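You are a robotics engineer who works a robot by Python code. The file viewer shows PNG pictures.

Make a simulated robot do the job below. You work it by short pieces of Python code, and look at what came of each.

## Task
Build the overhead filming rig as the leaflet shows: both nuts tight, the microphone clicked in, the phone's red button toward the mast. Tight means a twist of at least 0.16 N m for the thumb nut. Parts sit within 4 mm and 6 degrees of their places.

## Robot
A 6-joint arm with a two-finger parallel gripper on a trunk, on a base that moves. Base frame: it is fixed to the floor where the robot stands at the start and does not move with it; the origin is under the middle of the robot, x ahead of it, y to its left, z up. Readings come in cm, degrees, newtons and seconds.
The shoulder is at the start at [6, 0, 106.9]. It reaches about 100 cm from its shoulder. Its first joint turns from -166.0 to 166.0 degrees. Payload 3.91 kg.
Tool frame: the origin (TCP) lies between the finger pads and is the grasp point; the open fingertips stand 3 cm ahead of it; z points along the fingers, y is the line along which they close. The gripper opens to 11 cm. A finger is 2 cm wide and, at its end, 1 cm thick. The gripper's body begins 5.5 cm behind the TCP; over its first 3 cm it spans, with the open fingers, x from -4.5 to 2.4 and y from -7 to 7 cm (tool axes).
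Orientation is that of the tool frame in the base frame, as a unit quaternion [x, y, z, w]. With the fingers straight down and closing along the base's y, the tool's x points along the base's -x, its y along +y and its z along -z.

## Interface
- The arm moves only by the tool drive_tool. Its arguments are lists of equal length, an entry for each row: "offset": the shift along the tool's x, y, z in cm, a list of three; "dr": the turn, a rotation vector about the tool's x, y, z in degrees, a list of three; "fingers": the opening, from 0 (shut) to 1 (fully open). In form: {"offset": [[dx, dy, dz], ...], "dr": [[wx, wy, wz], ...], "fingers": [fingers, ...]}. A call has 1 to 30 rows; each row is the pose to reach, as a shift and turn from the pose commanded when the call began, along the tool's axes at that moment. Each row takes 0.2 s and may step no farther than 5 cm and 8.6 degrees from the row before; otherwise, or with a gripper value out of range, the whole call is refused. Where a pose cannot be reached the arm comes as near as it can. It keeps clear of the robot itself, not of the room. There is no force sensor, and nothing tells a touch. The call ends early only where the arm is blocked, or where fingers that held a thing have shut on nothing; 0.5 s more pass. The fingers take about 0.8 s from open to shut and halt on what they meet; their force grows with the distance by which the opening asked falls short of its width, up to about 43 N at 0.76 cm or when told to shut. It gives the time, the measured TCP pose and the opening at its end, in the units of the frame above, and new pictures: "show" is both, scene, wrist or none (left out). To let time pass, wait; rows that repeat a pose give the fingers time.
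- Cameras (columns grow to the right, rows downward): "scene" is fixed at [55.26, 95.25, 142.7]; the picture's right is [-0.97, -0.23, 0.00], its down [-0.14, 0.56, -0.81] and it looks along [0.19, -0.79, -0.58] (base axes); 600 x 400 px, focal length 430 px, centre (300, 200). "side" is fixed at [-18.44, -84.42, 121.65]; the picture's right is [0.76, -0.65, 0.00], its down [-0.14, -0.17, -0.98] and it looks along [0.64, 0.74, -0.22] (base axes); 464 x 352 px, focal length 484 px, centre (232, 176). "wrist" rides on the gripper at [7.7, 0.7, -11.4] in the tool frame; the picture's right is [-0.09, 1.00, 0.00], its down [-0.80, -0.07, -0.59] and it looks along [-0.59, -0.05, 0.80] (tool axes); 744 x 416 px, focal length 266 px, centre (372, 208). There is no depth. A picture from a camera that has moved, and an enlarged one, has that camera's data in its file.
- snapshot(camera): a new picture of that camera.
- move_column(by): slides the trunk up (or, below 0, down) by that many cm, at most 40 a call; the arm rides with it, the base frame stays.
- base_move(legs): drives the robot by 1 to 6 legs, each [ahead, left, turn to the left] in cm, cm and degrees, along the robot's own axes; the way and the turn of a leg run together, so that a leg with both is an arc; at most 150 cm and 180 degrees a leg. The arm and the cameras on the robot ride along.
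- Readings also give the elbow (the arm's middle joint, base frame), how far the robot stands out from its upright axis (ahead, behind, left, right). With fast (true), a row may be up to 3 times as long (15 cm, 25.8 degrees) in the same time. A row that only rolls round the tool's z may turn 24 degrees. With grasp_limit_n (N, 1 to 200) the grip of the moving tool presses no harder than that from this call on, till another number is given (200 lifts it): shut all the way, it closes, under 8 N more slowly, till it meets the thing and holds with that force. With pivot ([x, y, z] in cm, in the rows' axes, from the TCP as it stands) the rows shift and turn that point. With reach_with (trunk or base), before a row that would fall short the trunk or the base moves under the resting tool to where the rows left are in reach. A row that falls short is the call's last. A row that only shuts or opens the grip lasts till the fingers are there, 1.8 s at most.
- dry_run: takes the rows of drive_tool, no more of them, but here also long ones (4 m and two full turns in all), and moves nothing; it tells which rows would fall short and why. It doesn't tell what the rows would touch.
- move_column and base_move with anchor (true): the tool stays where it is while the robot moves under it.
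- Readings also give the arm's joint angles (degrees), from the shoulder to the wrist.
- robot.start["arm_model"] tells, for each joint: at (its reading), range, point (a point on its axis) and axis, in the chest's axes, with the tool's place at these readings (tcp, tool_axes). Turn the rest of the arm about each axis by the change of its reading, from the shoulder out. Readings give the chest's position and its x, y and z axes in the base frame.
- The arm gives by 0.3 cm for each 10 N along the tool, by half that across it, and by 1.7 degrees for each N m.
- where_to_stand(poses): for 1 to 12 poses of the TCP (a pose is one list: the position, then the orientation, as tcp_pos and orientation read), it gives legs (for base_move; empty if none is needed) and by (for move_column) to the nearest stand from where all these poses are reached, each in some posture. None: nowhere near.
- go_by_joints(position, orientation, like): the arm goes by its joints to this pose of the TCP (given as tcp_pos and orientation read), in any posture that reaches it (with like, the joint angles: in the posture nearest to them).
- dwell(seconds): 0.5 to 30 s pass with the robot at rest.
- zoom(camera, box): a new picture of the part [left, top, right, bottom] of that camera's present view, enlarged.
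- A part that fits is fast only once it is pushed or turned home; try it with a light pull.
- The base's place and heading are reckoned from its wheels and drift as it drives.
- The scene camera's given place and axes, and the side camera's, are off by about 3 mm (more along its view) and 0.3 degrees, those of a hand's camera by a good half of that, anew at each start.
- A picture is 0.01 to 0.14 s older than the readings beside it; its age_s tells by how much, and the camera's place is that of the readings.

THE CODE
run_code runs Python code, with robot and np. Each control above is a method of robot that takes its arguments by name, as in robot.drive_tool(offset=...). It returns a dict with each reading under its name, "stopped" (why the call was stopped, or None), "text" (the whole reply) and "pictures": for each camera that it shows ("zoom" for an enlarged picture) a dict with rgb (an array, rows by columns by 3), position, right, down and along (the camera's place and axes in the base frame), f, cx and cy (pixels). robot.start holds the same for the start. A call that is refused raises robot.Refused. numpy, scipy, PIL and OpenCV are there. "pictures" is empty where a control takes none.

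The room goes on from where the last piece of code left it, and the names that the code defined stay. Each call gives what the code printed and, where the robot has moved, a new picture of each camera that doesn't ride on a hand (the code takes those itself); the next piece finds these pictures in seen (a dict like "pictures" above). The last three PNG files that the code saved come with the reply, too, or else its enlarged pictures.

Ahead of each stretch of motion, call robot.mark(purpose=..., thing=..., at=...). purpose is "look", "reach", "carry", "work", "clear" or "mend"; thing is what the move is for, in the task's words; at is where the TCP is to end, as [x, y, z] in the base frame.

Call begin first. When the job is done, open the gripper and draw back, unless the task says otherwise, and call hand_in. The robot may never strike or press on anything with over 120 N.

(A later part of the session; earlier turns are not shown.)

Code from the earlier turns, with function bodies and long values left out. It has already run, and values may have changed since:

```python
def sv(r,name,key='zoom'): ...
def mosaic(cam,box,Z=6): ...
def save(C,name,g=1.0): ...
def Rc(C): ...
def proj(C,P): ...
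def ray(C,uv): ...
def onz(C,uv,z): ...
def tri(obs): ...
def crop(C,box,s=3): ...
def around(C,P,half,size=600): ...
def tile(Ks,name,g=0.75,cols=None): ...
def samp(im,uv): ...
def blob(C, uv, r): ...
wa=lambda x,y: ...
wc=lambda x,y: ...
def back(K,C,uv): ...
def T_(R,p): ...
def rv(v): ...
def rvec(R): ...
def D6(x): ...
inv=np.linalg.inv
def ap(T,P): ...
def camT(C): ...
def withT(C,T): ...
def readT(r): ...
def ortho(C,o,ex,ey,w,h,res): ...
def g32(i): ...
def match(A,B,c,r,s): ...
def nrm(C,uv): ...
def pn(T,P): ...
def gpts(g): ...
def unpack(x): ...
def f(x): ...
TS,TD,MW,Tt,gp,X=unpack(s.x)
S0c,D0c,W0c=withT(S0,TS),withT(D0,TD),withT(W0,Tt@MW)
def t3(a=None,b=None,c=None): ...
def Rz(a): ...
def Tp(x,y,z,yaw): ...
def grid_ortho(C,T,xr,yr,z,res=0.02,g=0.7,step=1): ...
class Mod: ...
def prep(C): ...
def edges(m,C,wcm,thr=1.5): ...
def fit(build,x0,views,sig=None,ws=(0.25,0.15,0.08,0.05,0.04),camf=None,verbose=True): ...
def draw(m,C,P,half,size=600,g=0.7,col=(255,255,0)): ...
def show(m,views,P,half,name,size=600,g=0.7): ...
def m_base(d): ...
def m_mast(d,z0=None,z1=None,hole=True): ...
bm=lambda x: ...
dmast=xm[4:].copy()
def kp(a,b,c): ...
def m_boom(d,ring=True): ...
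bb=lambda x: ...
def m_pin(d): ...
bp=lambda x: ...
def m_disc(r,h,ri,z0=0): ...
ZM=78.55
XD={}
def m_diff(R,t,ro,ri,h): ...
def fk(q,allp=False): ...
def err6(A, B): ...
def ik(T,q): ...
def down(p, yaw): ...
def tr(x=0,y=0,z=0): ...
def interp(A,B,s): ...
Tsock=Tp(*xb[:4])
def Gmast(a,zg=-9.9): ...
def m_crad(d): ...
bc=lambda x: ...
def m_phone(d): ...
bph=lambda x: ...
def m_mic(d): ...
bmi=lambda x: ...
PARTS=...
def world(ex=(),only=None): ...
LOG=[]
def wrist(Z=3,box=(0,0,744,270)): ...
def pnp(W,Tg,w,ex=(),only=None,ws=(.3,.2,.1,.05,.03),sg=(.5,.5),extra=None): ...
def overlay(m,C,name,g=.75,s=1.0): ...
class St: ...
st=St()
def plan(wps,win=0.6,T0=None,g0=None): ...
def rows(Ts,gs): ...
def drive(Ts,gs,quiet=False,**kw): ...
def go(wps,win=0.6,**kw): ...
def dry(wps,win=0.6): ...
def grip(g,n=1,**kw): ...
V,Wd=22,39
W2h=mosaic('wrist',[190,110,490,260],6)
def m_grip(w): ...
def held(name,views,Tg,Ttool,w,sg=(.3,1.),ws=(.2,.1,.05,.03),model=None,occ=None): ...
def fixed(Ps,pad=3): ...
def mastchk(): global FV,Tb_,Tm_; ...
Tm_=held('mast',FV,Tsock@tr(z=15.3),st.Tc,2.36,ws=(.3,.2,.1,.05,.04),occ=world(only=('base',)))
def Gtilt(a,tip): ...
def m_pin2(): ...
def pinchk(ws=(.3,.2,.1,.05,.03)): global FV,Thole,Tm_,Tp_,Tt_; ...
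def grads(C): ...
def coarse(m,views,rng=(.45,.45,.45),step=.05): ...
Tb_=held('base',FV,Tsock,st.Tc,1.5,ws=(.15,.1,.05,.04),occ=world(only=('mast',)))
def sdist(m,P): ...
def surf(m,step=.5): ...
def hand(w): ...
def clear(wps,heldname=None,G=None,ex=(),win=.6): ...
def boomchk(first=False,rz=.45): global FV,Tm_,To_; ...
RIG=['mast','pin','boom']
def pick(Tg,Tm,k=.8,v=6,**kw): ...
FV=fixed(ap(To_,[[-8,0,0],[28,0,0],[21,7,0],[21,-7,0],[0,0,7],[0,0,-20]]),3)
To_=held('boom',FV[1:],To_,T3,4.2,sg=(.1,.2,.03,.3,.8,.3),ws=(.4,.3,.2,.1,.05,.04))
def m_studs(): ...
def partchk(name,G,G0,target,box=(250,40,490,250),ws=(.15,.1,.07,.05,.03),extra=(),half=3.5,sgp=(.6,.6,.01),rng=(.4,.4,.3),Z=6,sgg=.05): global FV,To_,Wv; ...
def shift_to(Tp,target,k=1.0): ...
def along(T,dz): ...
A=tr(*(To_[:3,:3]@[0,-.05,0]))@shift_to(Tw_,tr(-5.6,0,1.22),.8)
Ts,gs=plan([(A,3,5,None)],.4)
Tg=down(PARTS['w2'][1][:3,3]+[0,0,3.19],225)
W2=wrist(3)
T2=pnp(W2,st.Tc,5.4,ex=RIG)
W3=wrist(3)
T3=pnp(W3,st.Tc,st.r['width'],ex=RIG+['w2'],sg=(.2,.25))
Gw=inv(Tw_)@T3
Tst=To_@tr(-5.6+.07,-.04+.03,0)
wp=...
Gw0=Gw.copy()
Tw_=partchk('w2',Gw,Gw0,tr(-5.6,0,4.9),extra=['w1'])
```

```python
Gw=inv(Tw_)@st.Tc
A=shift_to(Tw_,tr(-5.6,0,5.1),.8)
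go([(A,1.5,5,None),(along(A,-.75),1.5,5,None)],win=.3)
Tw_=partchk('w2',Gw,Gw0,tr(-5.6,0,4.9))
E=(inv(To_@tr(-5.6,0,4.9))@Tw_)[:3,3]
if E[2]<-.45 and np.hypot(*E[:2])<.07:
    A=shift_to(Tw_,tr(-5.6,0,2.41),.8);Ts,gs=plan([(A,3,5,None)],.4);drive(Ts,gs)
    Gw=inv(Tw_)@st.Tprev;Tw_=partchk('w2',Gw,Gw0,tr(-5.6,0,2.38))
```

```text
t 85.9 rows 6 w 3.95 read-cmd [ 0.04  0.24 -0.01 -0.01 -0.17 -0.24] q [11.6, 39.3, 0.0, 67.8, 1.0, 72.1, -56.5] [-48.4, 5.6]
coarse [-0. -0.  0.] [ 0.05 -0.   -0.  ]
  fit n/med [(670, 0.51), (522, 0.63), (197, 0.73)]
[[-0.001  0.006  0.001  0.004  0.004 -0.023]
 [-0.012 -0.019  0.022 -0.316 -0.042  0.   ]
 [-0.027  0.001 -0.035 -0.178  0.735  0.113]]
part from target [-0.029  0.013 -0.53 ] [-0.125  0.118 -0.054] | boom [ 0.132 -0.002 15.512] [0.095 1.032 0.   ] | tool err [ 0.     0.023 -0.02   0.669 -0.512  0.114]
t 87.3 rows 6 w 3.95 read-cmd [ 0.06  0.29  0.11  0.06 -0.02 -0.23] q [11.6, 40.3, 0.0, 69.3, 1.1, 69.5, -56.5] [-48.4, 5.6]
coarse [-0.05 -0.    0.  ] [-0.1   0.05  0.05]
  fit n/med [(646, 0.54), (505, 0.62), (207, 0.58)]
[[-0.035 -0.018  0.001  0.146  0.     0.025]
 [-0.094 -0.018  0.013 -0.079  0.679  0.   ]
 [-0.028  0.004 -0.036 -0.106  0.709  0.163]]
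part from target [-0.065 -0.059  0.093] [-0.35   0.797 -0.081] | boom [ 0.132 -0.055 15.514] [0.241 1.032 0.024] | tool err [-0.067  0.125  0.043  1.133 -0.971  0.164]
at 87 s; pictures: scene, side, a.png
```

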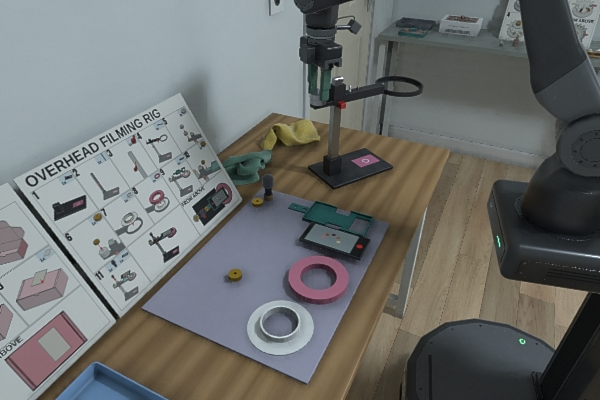

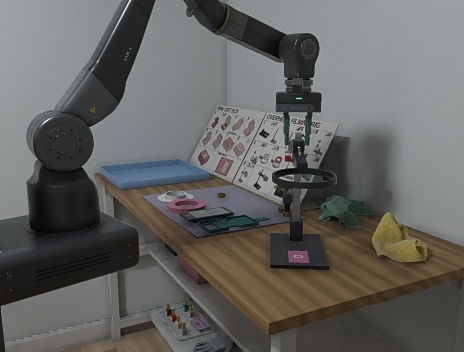

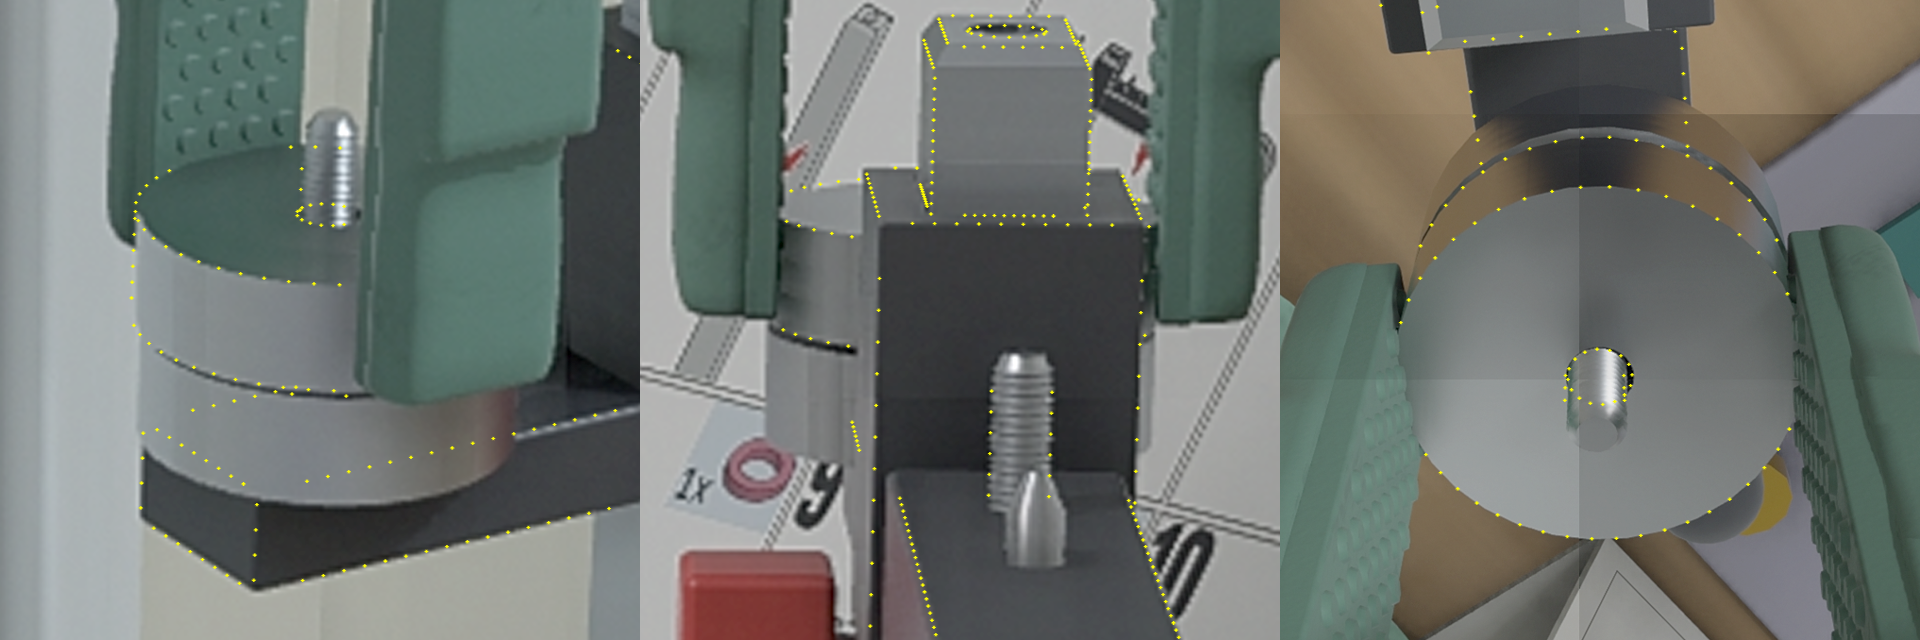

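```python
def m_nut(R=1.40,h=1.39,z0=.39,rh=.29,rb=1.0):
    m=Mod();a=np.radians(15+30*np.arange(13));P=np.stack([R*np.cos(a),R*np.sin(a)],1)
    for i in range(12):
        n=[np.cos(a[i]+np.radians(15)),np.sin(a[i]+np.radians(15)),0]
        m.seg([*P[i],h],[*P[i+1],h],[0,0,1],n,4,m=.2);m.seg([*P[i],z0],[*P[i+1],z0],n,n,3,m=.2)
    m.circ([0,0,h],rh,'flat',16);m.ocyl([0,0],R*.966,z0,h);m.ocyl([0,0],rb,0,z0+.1);return m
Wn=withT(W2h,LOG[0][0]@MW)
for k,vs in(('nutA',[S0c,W0c]),('nutB',[S0c])):
    best=[]
    for a0 in(0,10,20):
        x=fit(lambda x:m_nut(x[3]).at(Tp(x[0],x[1],ZM,x[2])),[*XD[k][:2],a0,1.4],vs,sig=[.1,.1,20,.1],ws=(.06,.05,.04,.04,.04),verbose=False);print(k,x,fit.sd[2])
tile([grid_ortho(S0c,Tp(*XD[k][:2],ZM,0),(-2,2),(-2,2),1.39,.008) for k in('nutA','nutB')]+[grid_ortho(Wn,Tp(*XD['nutA'][:2],ZM,0),(-2,2),(-2,2),1.39,.008)],'a.png',1)
```

```text
nutA [82.268 37.268  1.82   1.4  ] 1.3189813706711702
nutA [82.268 37.268  1.908  1.4  ] 1.318373784545242
nutA [82.268 37.268 31.656  1.401] 1.3214808043857786
nutB [85.586 12.221 -1.597  1.41 ] 2.1224903494923386
nutB [85.586 12.221 -1.137  1.41 ] 2.131451242573006
nutB [85.586 12.221 28.188  1.41 ] 2.121117906510578
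at 87 s; pictures: a.png
```

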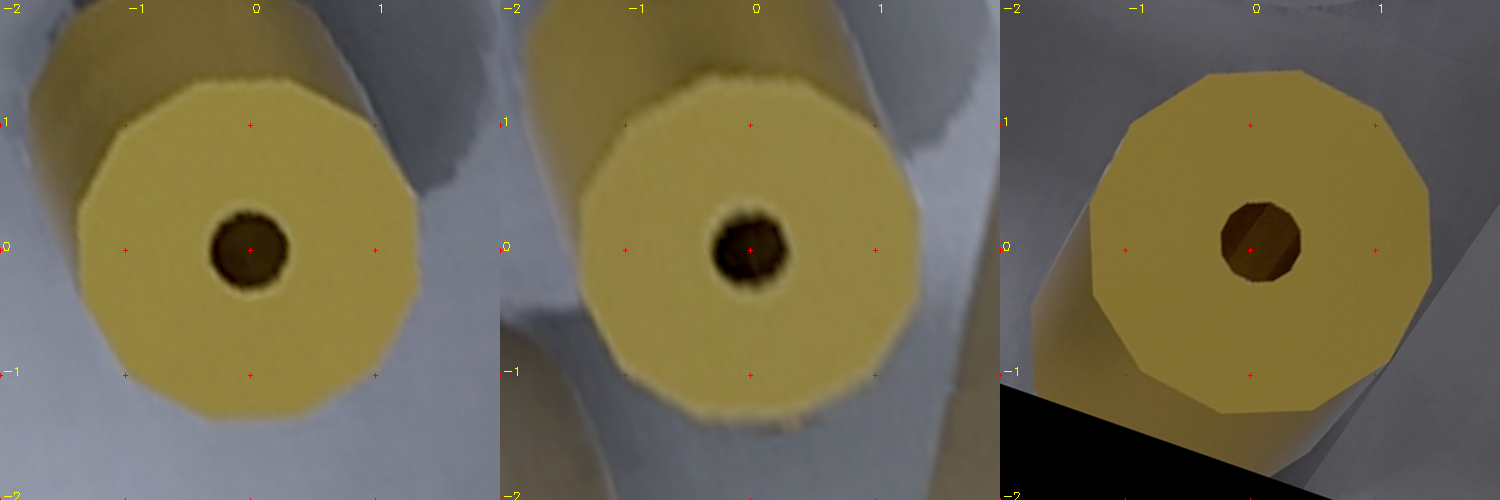

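```python
PARTS['nutA']=(m_nut(),Tp(82.268,37.268,ZM,271.8));PARTS['nutB']=(m_nut(),Tp(85.586,12.221,ZM,268.5))
PARTS['w2']=(PARTS['w2'][0],To_@tr(-5.6,0,2.38));RIG.append('w2')
robot.mark(purpose='clear',thing='second counterweight',at=(tr(z=5)@st.Tc)[:3,3].round(1).tolist())
grip(5.2)
Tg=down(PARTS['nutA'][1][:3,3]+[0,0,3.33],271.8)
wp=[(tr(z=5.5)@st.Tc,14,30,None),(tr(3,10,5)@st.Tc@Tp(0,0,0,-8),V,30,None),(tr(z=7)@Tg,V,Wd,4.0),(tr(z=2.2)@Tg,10,30,None)]
dry(wp);clear(wp)
robot.mark(purpose='reach',thing='thumb nut for the weights',at=Tg[:3,3].round(1).tolist())
go(wp)
W2=wrist(3);T2=pnp(W2,st.Tc,4,ex=RIG);print(err6(st.Tc,T2))
overlay(pnp.m,pnp.C,'a.png',s=.5)
```

```text
t 88.1 rows 1 w 5.24 read-cmd [ 0.07  0.24  0.14  0.06 -0.02 -0.23] q [11.6, 40.4, 0.0, 69.2, 1.1, 69.6, -56.5] [-48.4, 5.6]
19 rows; max step 4.2 4.36 every row is in reach
clearance 0.4 0.7 2.8 4.0 4.8 7.1 10.1 13.3 12.6 13.3 15.2 14.1 11.7 8.5 6.1 4.1 2.4 1.5 1.3
t 92.9 rows 19 w 4.06 read-cmd [ 0.2   0.38  0.14 -0.24 -0.25 -0.18] q [-25.8, 68.0, 0.0, 53.2, -0.3, 58.5, -65.6] [-48.4, 5.6]
  fit n/med [(202, 0.36)]
[ 0.01   0.076  0.04  -0.17  -0.335 -0.222]
at 93 s; pictures: scene, side, a.png
```

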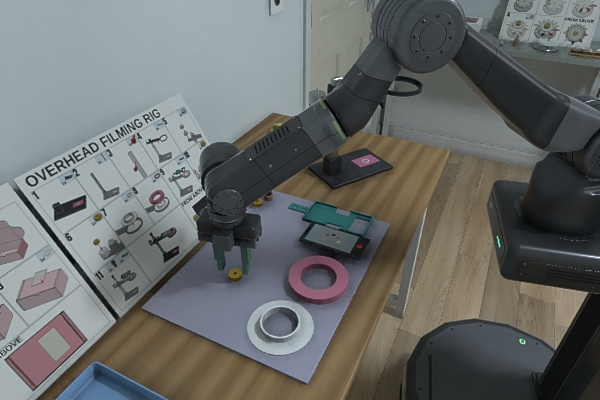

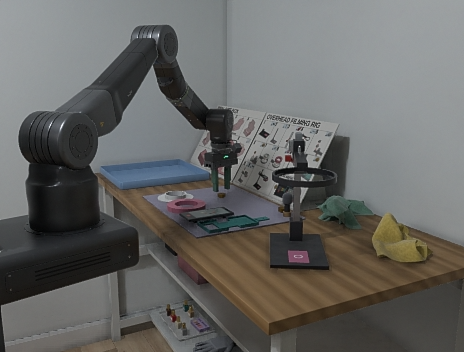

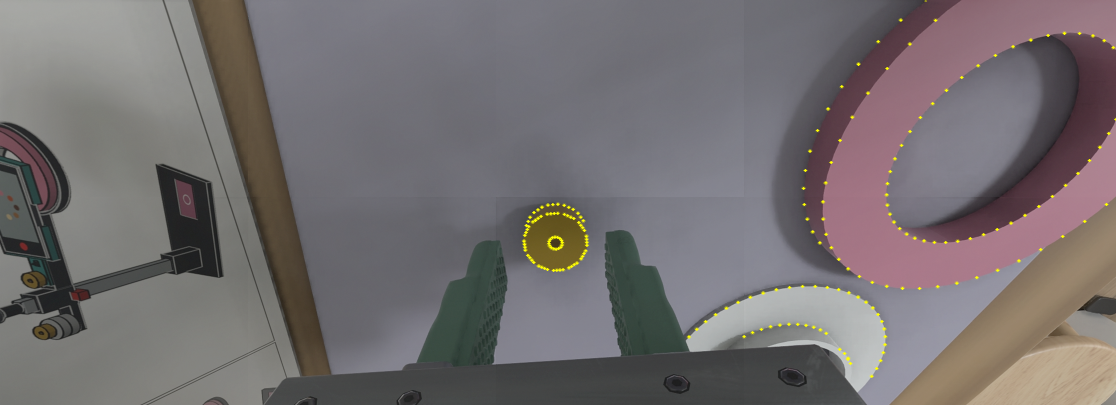

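```python
pick(Tg,T2,k=np.array([.6,.6,.25]),grasp_limit_n=15)
W3=wrist(3);T3=pnp(W3,st.Tc,st.r['width'],ex=RIG+['nutA'],sg=(.2,.25));print(err6(st.Tc,T3))
Wn=withT(wrist(6,(310,120,434,220)),T3@MW)
Tn_=held('nutA',[Wn],PARTS['nutA'][1],T3,st.r['width'],sg=(.3,.3,.05,.05,.05,2))
Gn=inv(Tn_)@T3;print(Gn)
Tst=To_@Tp(-5.6,.04,0,109)
wp=[(tr(z=6)@st.Tc,14,30,None),(tr(1,7,0)@Tst@Tp(0,0,9.5,-8)@Gn,V,30,None),(Tst@tr(z=8.5)@Gn,14,30,None),(Tst@tr(z=5.5)@Gn,6,30,None)]
dry(wp);clear(wp,'nutA',Gn)
robot.mark(purpose='carry',thing='thumb nut for the weights',at=(Tst@tr(z=4.7)@Gn)[:3,3].round(1).tolist())
go(wp)
Gn0=Gn.copy();Tn_=partchk('nutA',Gn,Gn0,Tp(-5.6,0,4.9,109),extra=['w1','w2'],box=(250,60,620,250),sgp=(.4,.4,.5))
```

```text
t 95.7 rows 6 w 2.65 read-cmd [-0.05  0.23  0.05 -0.08  0.08 -0.26] q [-25.6, 70.0, 0.0, 52.8, 0.0, 57.2, -65.9] [-48.4, 5.6]
  fit n/med [(90, 0.33)]
[-0.036 -0.015  0.071 -0.123  0.068 -0.217]
  fit n/med [(71, 0.51)]
  held nutA [-0.086 -0.044  0.027  0.    -0.008  0.232] [0.012 0.004 0.021 0.05  0.05  0.747]
[[ 1.    -0.008  0.002  0.146]
 [-0.008 -1.    -0.001  0.   ]
 [ 0.002  0.001 -1.     3.365]
 [ 0.     0.     0.     1.   ]]
20 rows; max step 4.34 5.5 every row is in reach
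clearance 8.2/9.5 8.4/9.5 8.8/9.9 9.7/10.5 10.9/11.6 12.9/13.5 14.2/14.5 15.3/16.1 14.3/16.0 12.5/15.5 10.8/12.0 7.7/8.9 6.2/7.0 5.8/5.9 5.0/5.3 3.2/4.1 2.2/3.2 1.7/2.6 1.7/2.0 1.7/1.9
t 100.6 rows 20 w 2.65 read-cmd [ 0.02  0.35  0.02 -0.01 -0.19 -0.  ] q [11.6, 38.3, 0.0, 67.1, 0.6, 73.5, -165.1] [-48.4, 5.6]
coarse [0.15 0.1  0.1 ] [-0.1 -0.1 -0. ]
  fit n/med [(792, 0.54), (586, 0.7), (512, 0.61)]
[[ 0.021  0.018 -0.105 -0.233 -0.459 -0.017]
 [-0.041  0.033  0.016 -0.003 -0.06  -0.023]
 [-0.011  0.    -0.016  0.059 -0.114 -0.012]]
part from target [-0.188 -0.28   0.669] [ 0.355 -0.43  -0.005] | boom [-0.026 -0.002 15.508] [0.008 0.574 0.008] | tool err [-0.142 -0.046  0.    -0.026 -0.181 -0.036]
at 101 s; pictures: scene, side, a.png
```

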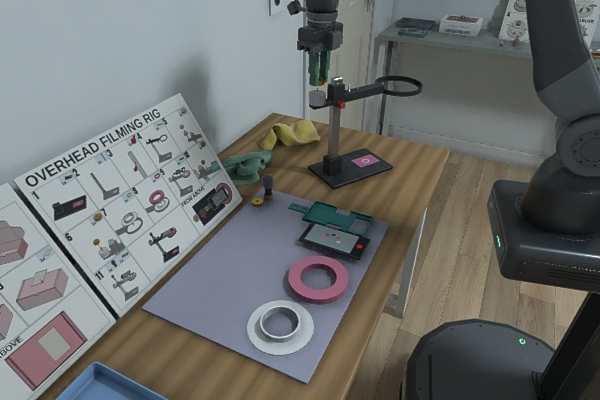

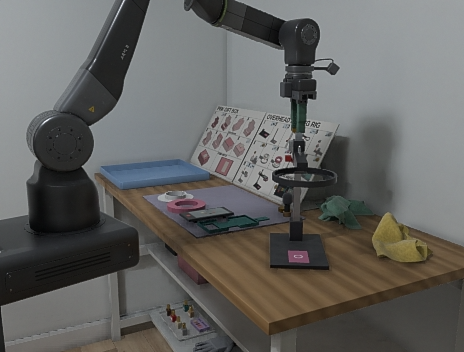

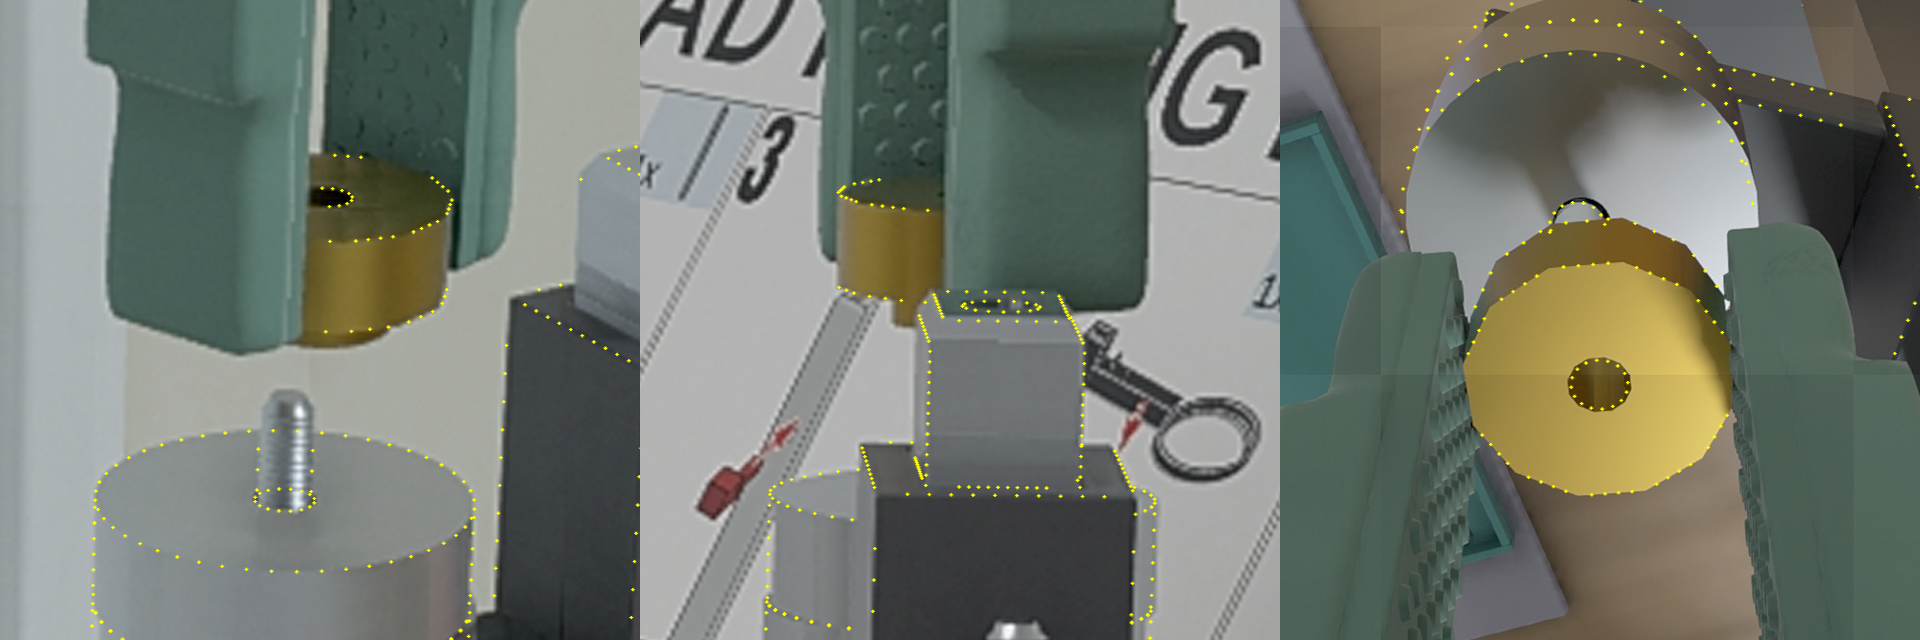

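```python
def shift_to(Tp,target,k=1.0):
    F_=To_@target;E=(inv(F_)@Tp)[:3,3];return tr(*(F_[:3,:3]@(-E*[k,k,1])))@st.Tc
Gn=inv(Tn_)@st.Tc
A=To_@Tp(-5.6,0,5.05,109)@Gn
go([(A,1.5,5,None)],win=.4)
Tn_=partchk('nutA',Gn,Gn0,Tp(-5.6,0,4.9,109),extra=['w1','w2'],box=(250,60,620,250),sgp=(.4,.4,.5))
```

```text
t 101.5 rows 4 w 2.65 read-cmd [ 0.03  0.34  0.13 -0.11 -0.21 -0.01] q [11.2, 39.2, 0.0, 66.4, 0.4, 73.8, -164.6] [-48.4, 5.6]
coarse [-0. -0.  0.] [0.1  0.05 0.05]
  fit n/med [(797, 0.52), (585, 0.71), (497, 0.63)]
[[ 0.001 -0.     0.     0.011  0.001  0.005]
 [-0.004  0.021 -0.    -0.056  0.056  0.018]
 [-0.012  0.001 -0.018  0.112 -0.081 -0.011]]
part from target [0.066 0.11  0.198] [-0.054  0.067  0.012] | boom [-0.025 -0.002 15.508] [0.019 0.575 0.013] | tool err [-0.033  0.023  0.049  0.01  -0.099 -0.017]
at 102 s; pictures: scene, side, a.png
```

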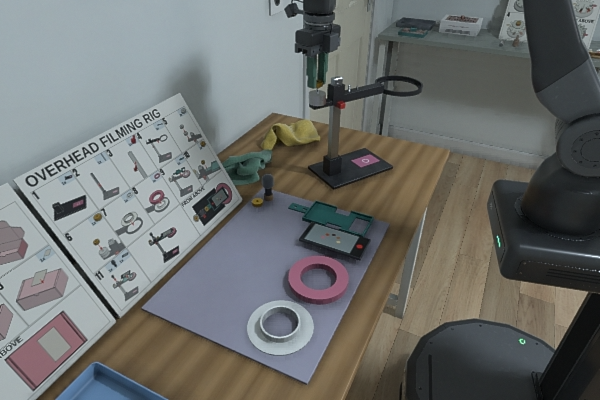

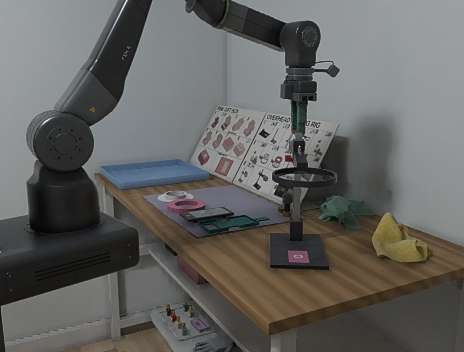

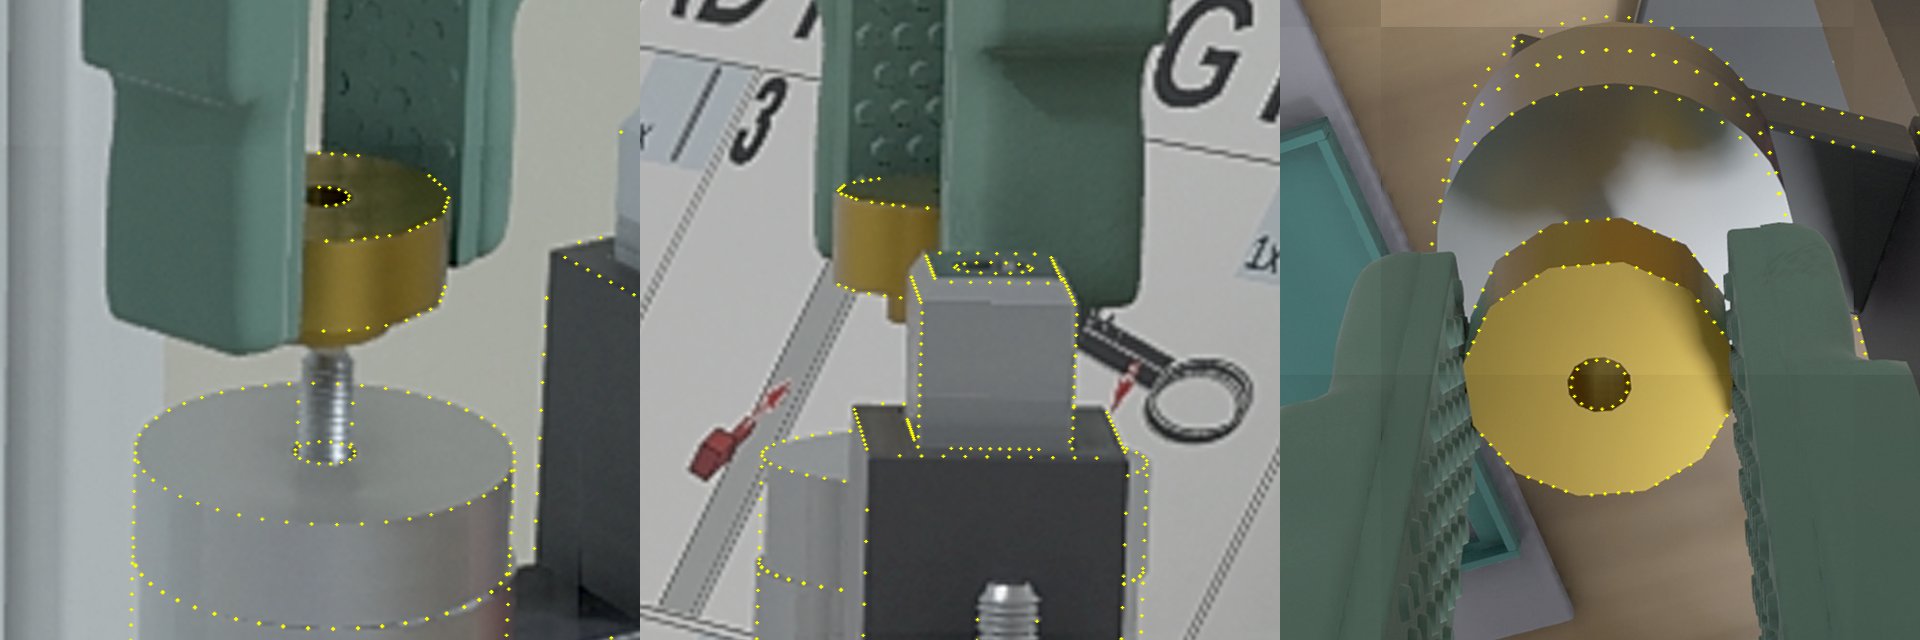

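```python
Gn=inv(Tn_)@st.Tc
A=shift_to(Tn_,Tp(-5.6,0,5.0,109),.85)
go([(A,.6,5,None),(along(A,-.6),1.,5,None)],win=.3)
Tn_=partchk('nutA',Gn,Gn0,Tp(-5.6,0,4.9,109),extra=['w1','w2'],box=(250,60,620,250),sgp=(.4,.4,.5),rng=(.3,.3,.5))
```

```text
t 102.8 rows 6 w 2.65 read-cmd [ 0.02  0.31  0.14 -0.11 -0.21 -0.01] q [11.3, 39.6, 0.0, 67.1, 0.4, 72.8, -164.7] [-48.4, 5.6]
coarse [-0. -0.  0.] [ 0.05 -0.   -0.  ]
  fit n/med [(779, 0.5), (580, 0.71), (491, 0.6)]
[[ 0.    -0.015 -0.004  0.033 -0.021 -0.018]
 [-0.011 -0.019 -0.003 -0.002 -0.124 -0.035]
 [-0.027  0.003 -0.041  0.134 -0.035 -0.035]]
part from target [ 0.058  0.013 -0.498] [-0.025 -0.033 -0.004] | boom [-0.025 -0.018 15.505] [ 0.052  0.554 -0.005] | tool err [-0.018  0.02   0.023 -0.006 -0.179 -0.076]
at 103 s; pictures: scene, side, a.png
```

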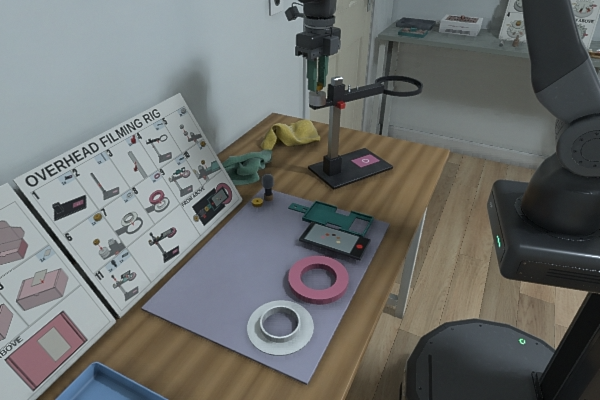

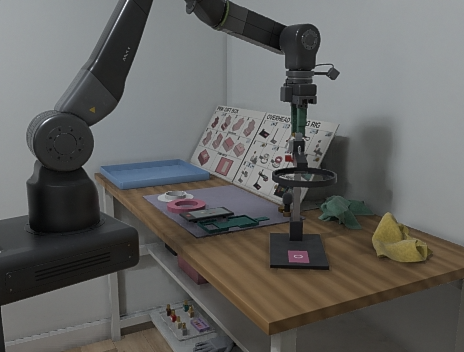

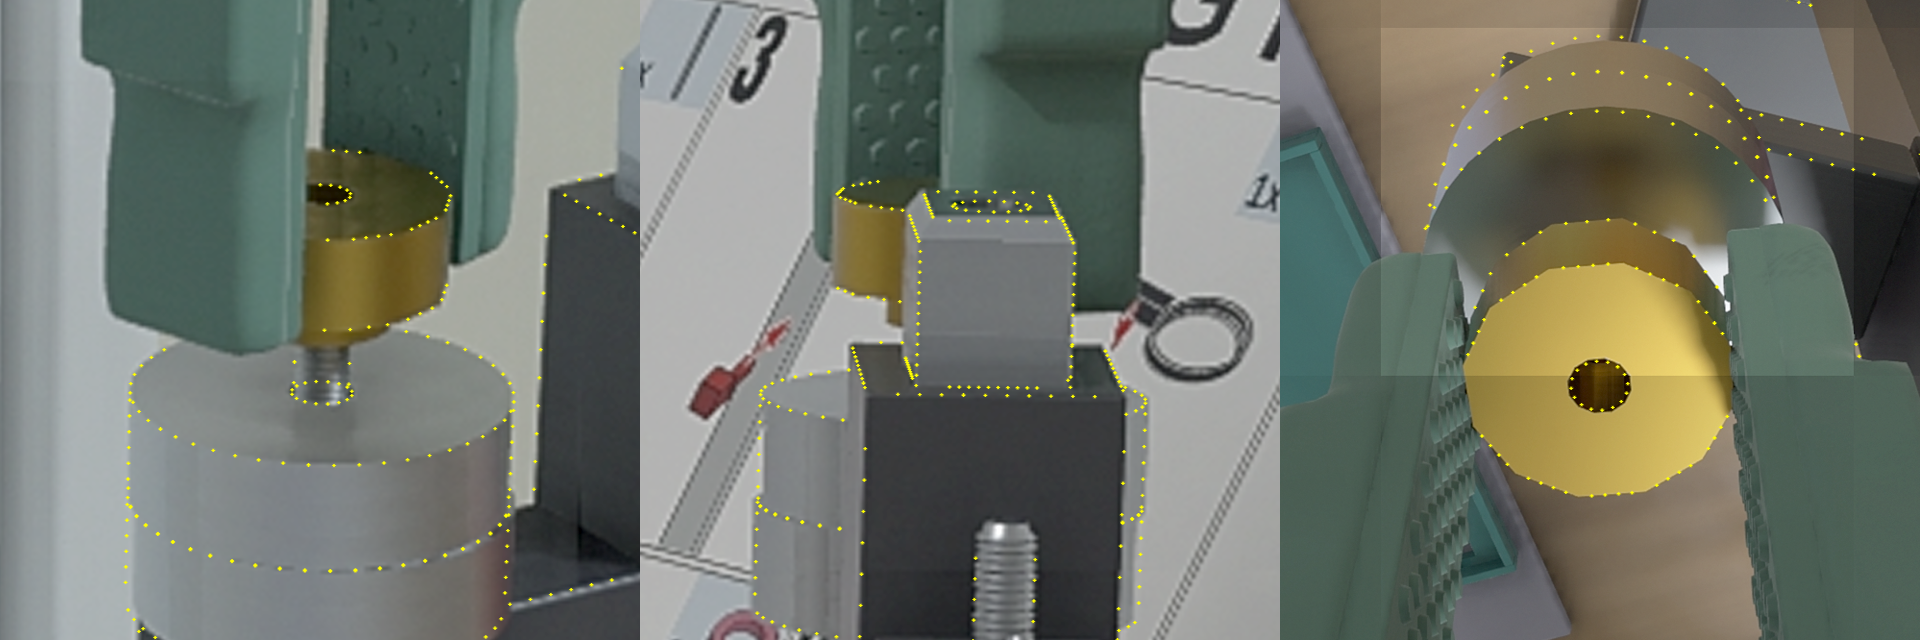

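```python
Gn=inv(Tn_)@st.Tc
A=shift_to(Tn_,Tp(-5.6,0,3.9,109),.5)
go([(A,1.,5,None)],win=.3)
Tn_=partchk('nutA',Gn,Gn0,Tp(-5.6,0,3.58,109),extra=['w1','w2'],box=(250,60,620,250),sgp=(.4,.4,.5),rng=(.3,.3,.5))
```

```text
t 103.7 rows 4 w 2.65 read-cmd [ 0.27  0.25  0.21 -0.22 -0.18 -0.01] q [11.2, 39.8, 0.0, 67.4, 0.3, 72.2, -164.6] [-48.4, 5.6]
coarse [-0.    0.05  0.1 ] [-0.   -0.    0.05]
  fit n/med [(772, 0.53), (583, 0.75), (480, 0.73)]
[[ 0.054  0.037 -0.096 -0.054 -0.378 -0.034]
 [ 0.011  0.003  0.013 -0.217  0.307  0.006]
 [-0.008  0.002 -0.008  0.172 -0.306 -0.004]]
part from target [0.029 0.005 0.416] [0.098 0.1   0.036] | boom [-0.007 -0.016 15.509] [-0.002  0.175 -0.039] | tool err [ 0.015  0.017  0.119 -0.152 -0.067 -0.038]
at 104 s; pictures: scene, side, a.png
```

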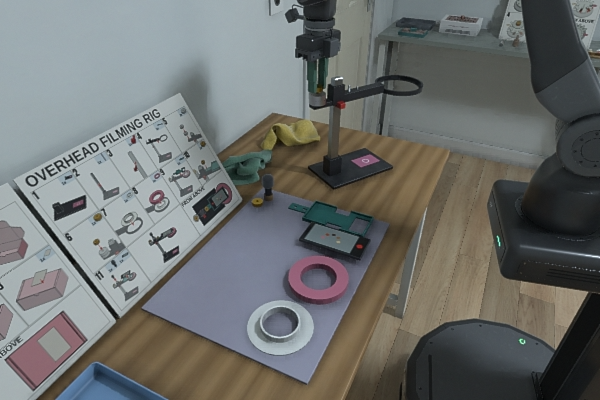

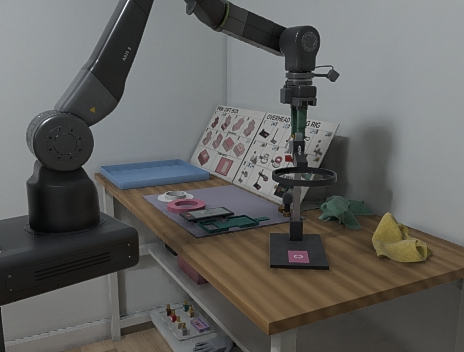

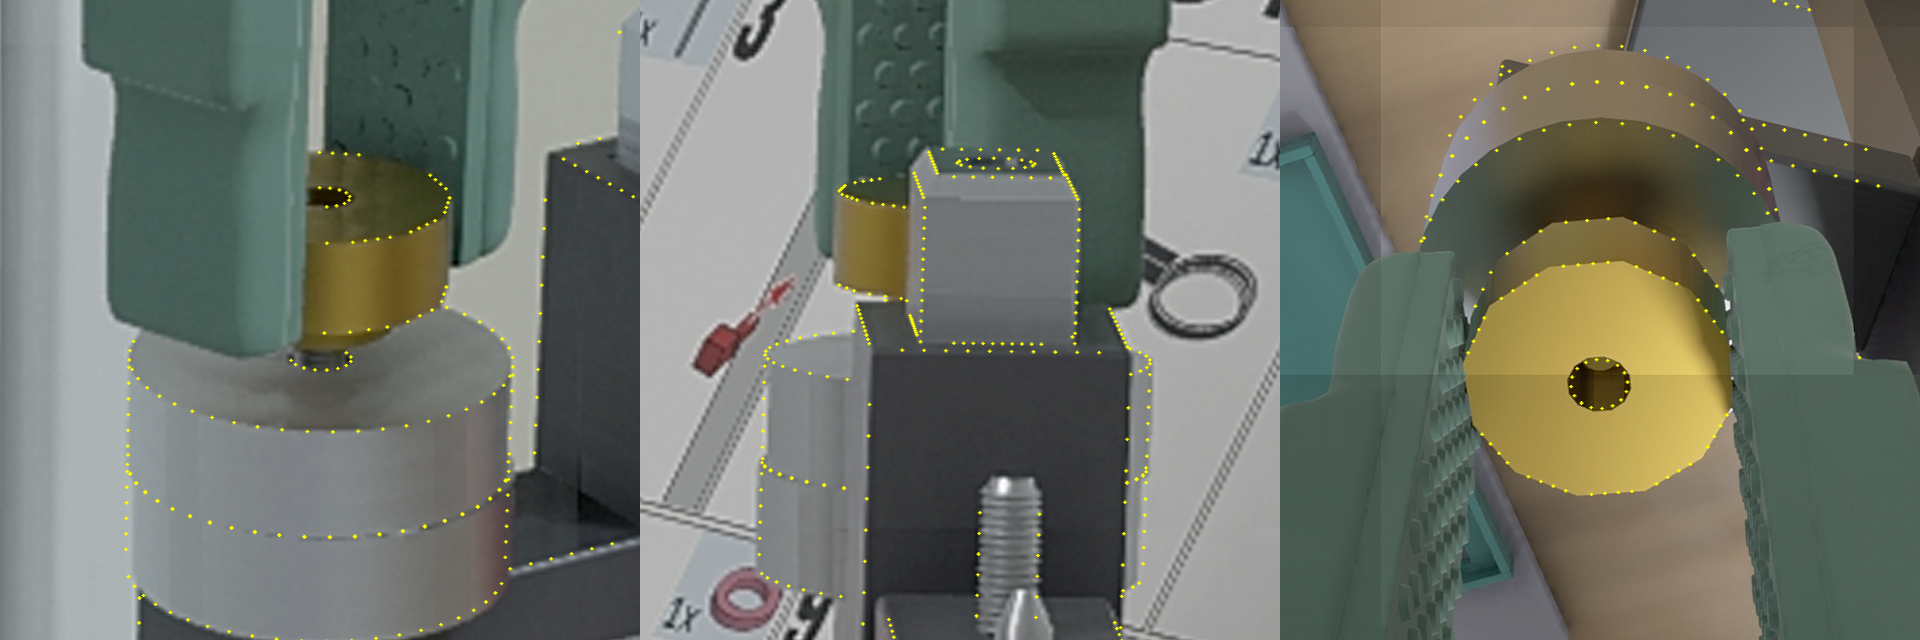

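```python
def spin(deg,dz=0,c=(0,0),rate=22,g=None,dxy=(0,0,0),T0=None):
    """rows that roll about the tool's z through point c (tool x,y), sinking dz"""
    T0=st.Tc if T0 is None else T0
    n=int(np.ceil(abs(deg)/rate+.9));w=np.ones(n)
    if n>2: w[0]=w[-1]=.55
    s=np.cumsum(w)/w.sum()
    return [tr(*(np.array(dxy)*u))@T0@tr(c[0],c[1],dz*u)@Tp(0,0,0,deg*u)@tr(-c[0],-c[1],0) for u in s],[st.g if g is None else g]*n
cn=inv(Gn0)[:2,3];print(cn)
robot.mark(purpose='work',thing='thumb nut for the weights',at=st.Tc[:3,3].round(1).tolist())
Gn=inv(Tn_)@st.Tc
drive(*spin(180,.05,cn))
Tn_=partchk('nutA',Gn,Gn0,Tp(-5.6,0,3.58,109-180),extra=['w1','w2'],box=(130,60,500,250),sgp=(.4,.4,.5),rng=(.3,.3,.3))
```

```text
[-0.153 -0.003]
t 106.4 rows 10 w 2.65 read-cmd [ 0.05  0.3   0.23 -0.08 -0.1  -0.12] q [11.2, 39.4, 0.0, 68.3, 0.3, 71.7, 15.5] [-48.4, 5.6]
coarse [-0.1   0.05  0.05] [-0. -0. -0.]
  fit n/med [(746, 0.5), (580, 0.74), (447, 0.72)]
[[ 0.034  0.031 -0.049 -0.204 -0.242 -0.242]
 [ 0.015  0.028 -0.016  0.255 -0.378 -0.051]
 [-0.017  0.003 -0.046 -0.003  0.37  -0.078]]
part from target [-0.023  0.015  0.372] [-0.417  0.373  0.227] | boom [ 0.063 -0.091 15.51 ] [-0.207 -0.067 -0.281] | tool err [-0.049 -0.03   0.063 -0.05  -0.164 -0.163]
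at 106 s; pictures: scene, side, a.png
```

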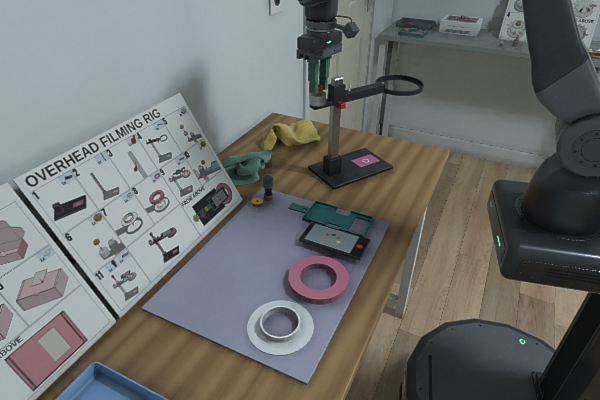

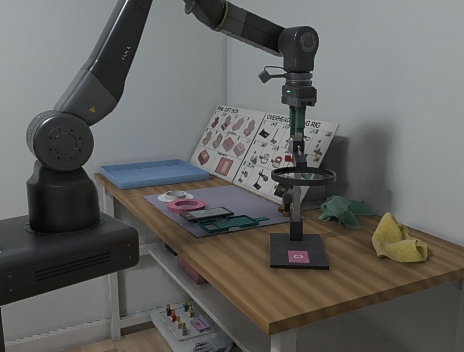

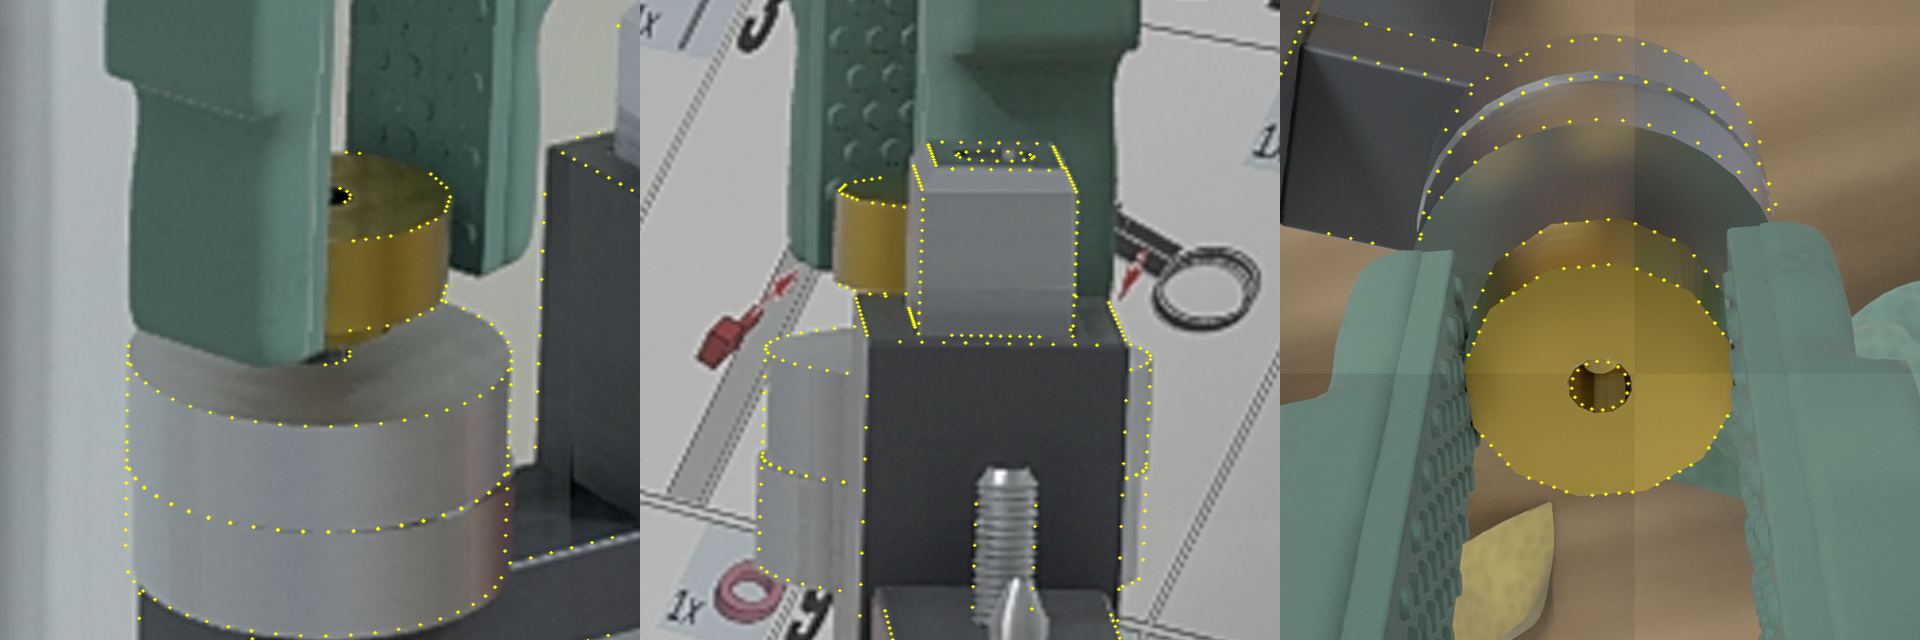

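```python
def basechk(views=None):
    global Tb_,Tm_
    v=views or fixed(ap(Tsock,[[-5,7,-6],[-5,-7,-6],[18,7,-6],[18,-7,-6],[0,0,24]]),3)
    Tb_=held('base',v,PARTS['base'][1],st.Tc,st.r['width'],ws=(.25,.15,.1,.05,.04),occ=world(only=('mast',)));mb=held.m
    Tm_=held('mast',v,Tb_@tr(z=15.285),st.Tc,st.r['width'],ws=(.25,.15,.1,.05,.04),sg=(.2,.2,.02,.5,.5,.3),occ=world(only=('base','pin','boom')))
    E=inv(Tsock)@Tb_;print('base',E[:3,3],rvec(E[:3,:3]),'mast lean',rvec((inv(Tb_)@Tm_)[:3,:3]))
    PARTS['base']=(PARTS['base'][0],Tb_)
    return v,mb+held.m
v,m=basechk();tile([draw(m,C,ap(Tsock,[6,0,0]),13,800) for C in v],'b.png',1)
```

```text
fit n/med [(141, 0.19), (131, 0.37)]
  held base [-0.008 -0.009 -0.019  0.156 -0.079 -0.026] [0.006 0.007 0.007 0.133 0.037 0.055]
  fit n/med [(158, 0.39), (111, 0.51)]
  held mast [ 0.072 -0.011  0.011  0.004  0.259  0.084] [0.008 0.006 0.006 0.035 0.048 0.218]
base [-0.008 -0.009 -0.019] [ 0.156 -0.079 -0.026] mast lean [0.004 0.259 0.084]
at 106 s; pictures: b.png
```

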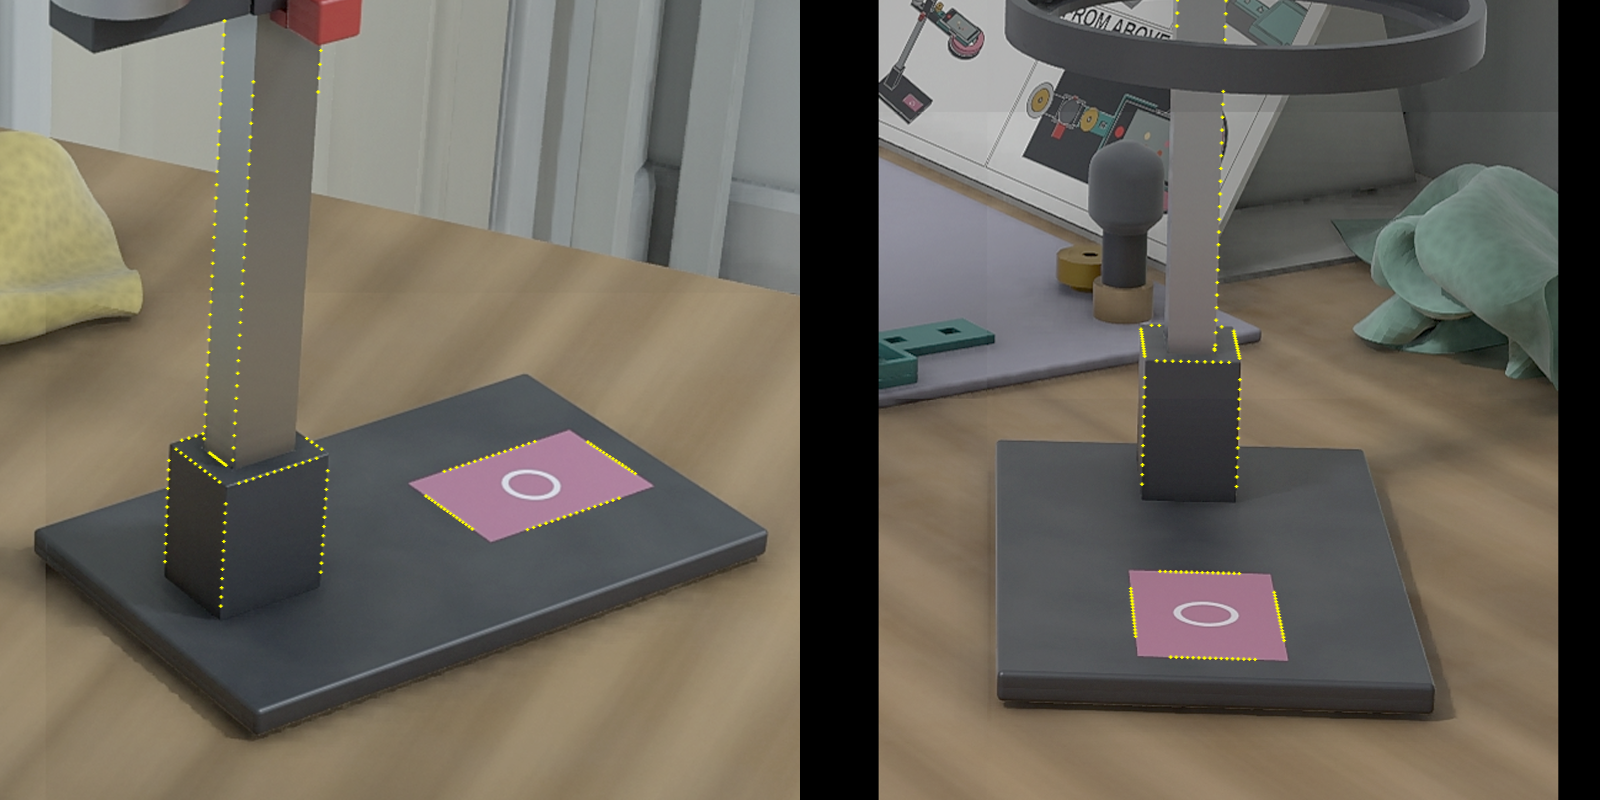

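```python
PARTS['base']=(PARTS['base'][0],Tsock)
Ts,gs=spin(150,.02,cn);Te=Ts[-1]
ctr=Te[:3,:3]@[cn[0],cn[1],0]
T2_,g2=spin(-330,-.08,(0,0),23.5,3.7,ctr,Te)
drive(Ts+[Te]+T2_,gs+[3.7]+g2)
def nutchk(name,sx,seat,yaw,zg,extra,box=(130,60,620,250)):
    """fit rig, nut (height, yaw) and hand; the nut is on its stud"""
    global To_,FV,Wv
    To0=PARTS['boom'][1];w=st.r['width']
    FV=fixed(ap(To0,[[-9,0,0],[28,0,0],[21,7,0],[21,-7,0],[-6,0,9],[21,0,9],[0,0,-20],[16,0,-21]]),3);W=wrist(6,box);prep(W)
    rig=PARTS['boom'][0]+m_mast(dmast,z0=0).at(tr(z=-.248))+world(only=list(extra)).at(inv(To0))+world(only=['pin','mast']).at(inv(To0)).solids()
    bs=world(only=('base',));g=m_grip(w)
    x1=fit(lambda x:rig.at(To0@D6(x))+g.at(st.Tc),np.zeros(6),FV,sig=[.2,.2,.03,.5,.6,1.],ws=(.4,.3,.2,.15,.1,.05),verbose=False);To0=To0@D6(x1)
    nut=lambda x:To0@D6(x[:6])@Tp(sx,0,seat+zg,yaw)@D6(x[6:12])
    build=lambda x:rig.at(To0@D6(x[:6]))+PARTS[name][0].at(nut(x))+g.at(st.Tc@D6(x[12:]))+bs
    cf=lambda x:FV+[withT(W,st.Tc@D6(x[12:])@MW)]
    x=fit(build,np.zeros(18),FV+[W],sig=[.2,.2,.05,.4,.4,.5]+[.03,.03,.1,.2,.2,5]+[.15]*3+[.3]*3,camf=cf,ws=(.2,.15,.1,.07,.05,.03))
    To_=To0@D6(x[:6]);Dl=To_@inv(PARTS['boom'][1])
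    for k in RIG: PARTS[k]=(PARTS[k][0],Dl@PARTS[k][1])
    nutchk.tool=st.Tc@D6(x[12:]);N=nut(x);nutchk.N=N;E=inv(nutchk.tool)@N;Wv=cf(x)[2]
    print('nut height %.3f'%(zg+x[8]),'yaw dev %.2f'%x[11],'in tool',E[:3,3],'| boom',(inv(Tsock)@To_)[:3,3],rvec((inv(Tsock)@To_)[:3,:3]),'| tool err',err6(st.Tc,nutchk.tool))
    tile([draw(build(x),C,N[:3,3],3.5,640) for C in cf(x)],'a.png',1)
    return zg+x[8],E[:3,3]
h,e=nutchk('nutA',-5.6,3.58,109,.33,['w1','w2'])
```

```text
t 112.0 rows 24 w 3.68 read-cmd [ 0.13  0.18 -0.05  0.22  0.18  0.11] q [11.3, 39.9, 0.0, 67.6, 0.5, 72.3, -164.9] [-48.4, 5.6]
  fit n/med [(769, 0.57), (649, 0.75), (516, 0.82)]
nut height 0.342 yaw dev 0.48 in tool [ 0.042 -0.007  3.256] | boom [ 0.016 -0.005 15.5  ] [ 0.018  0.046 -0.494] | tool err [-0.019 -0.025 -0.087  0.187  0.186  0.067]
at 112 s; pictures: scene, side, a.png
```

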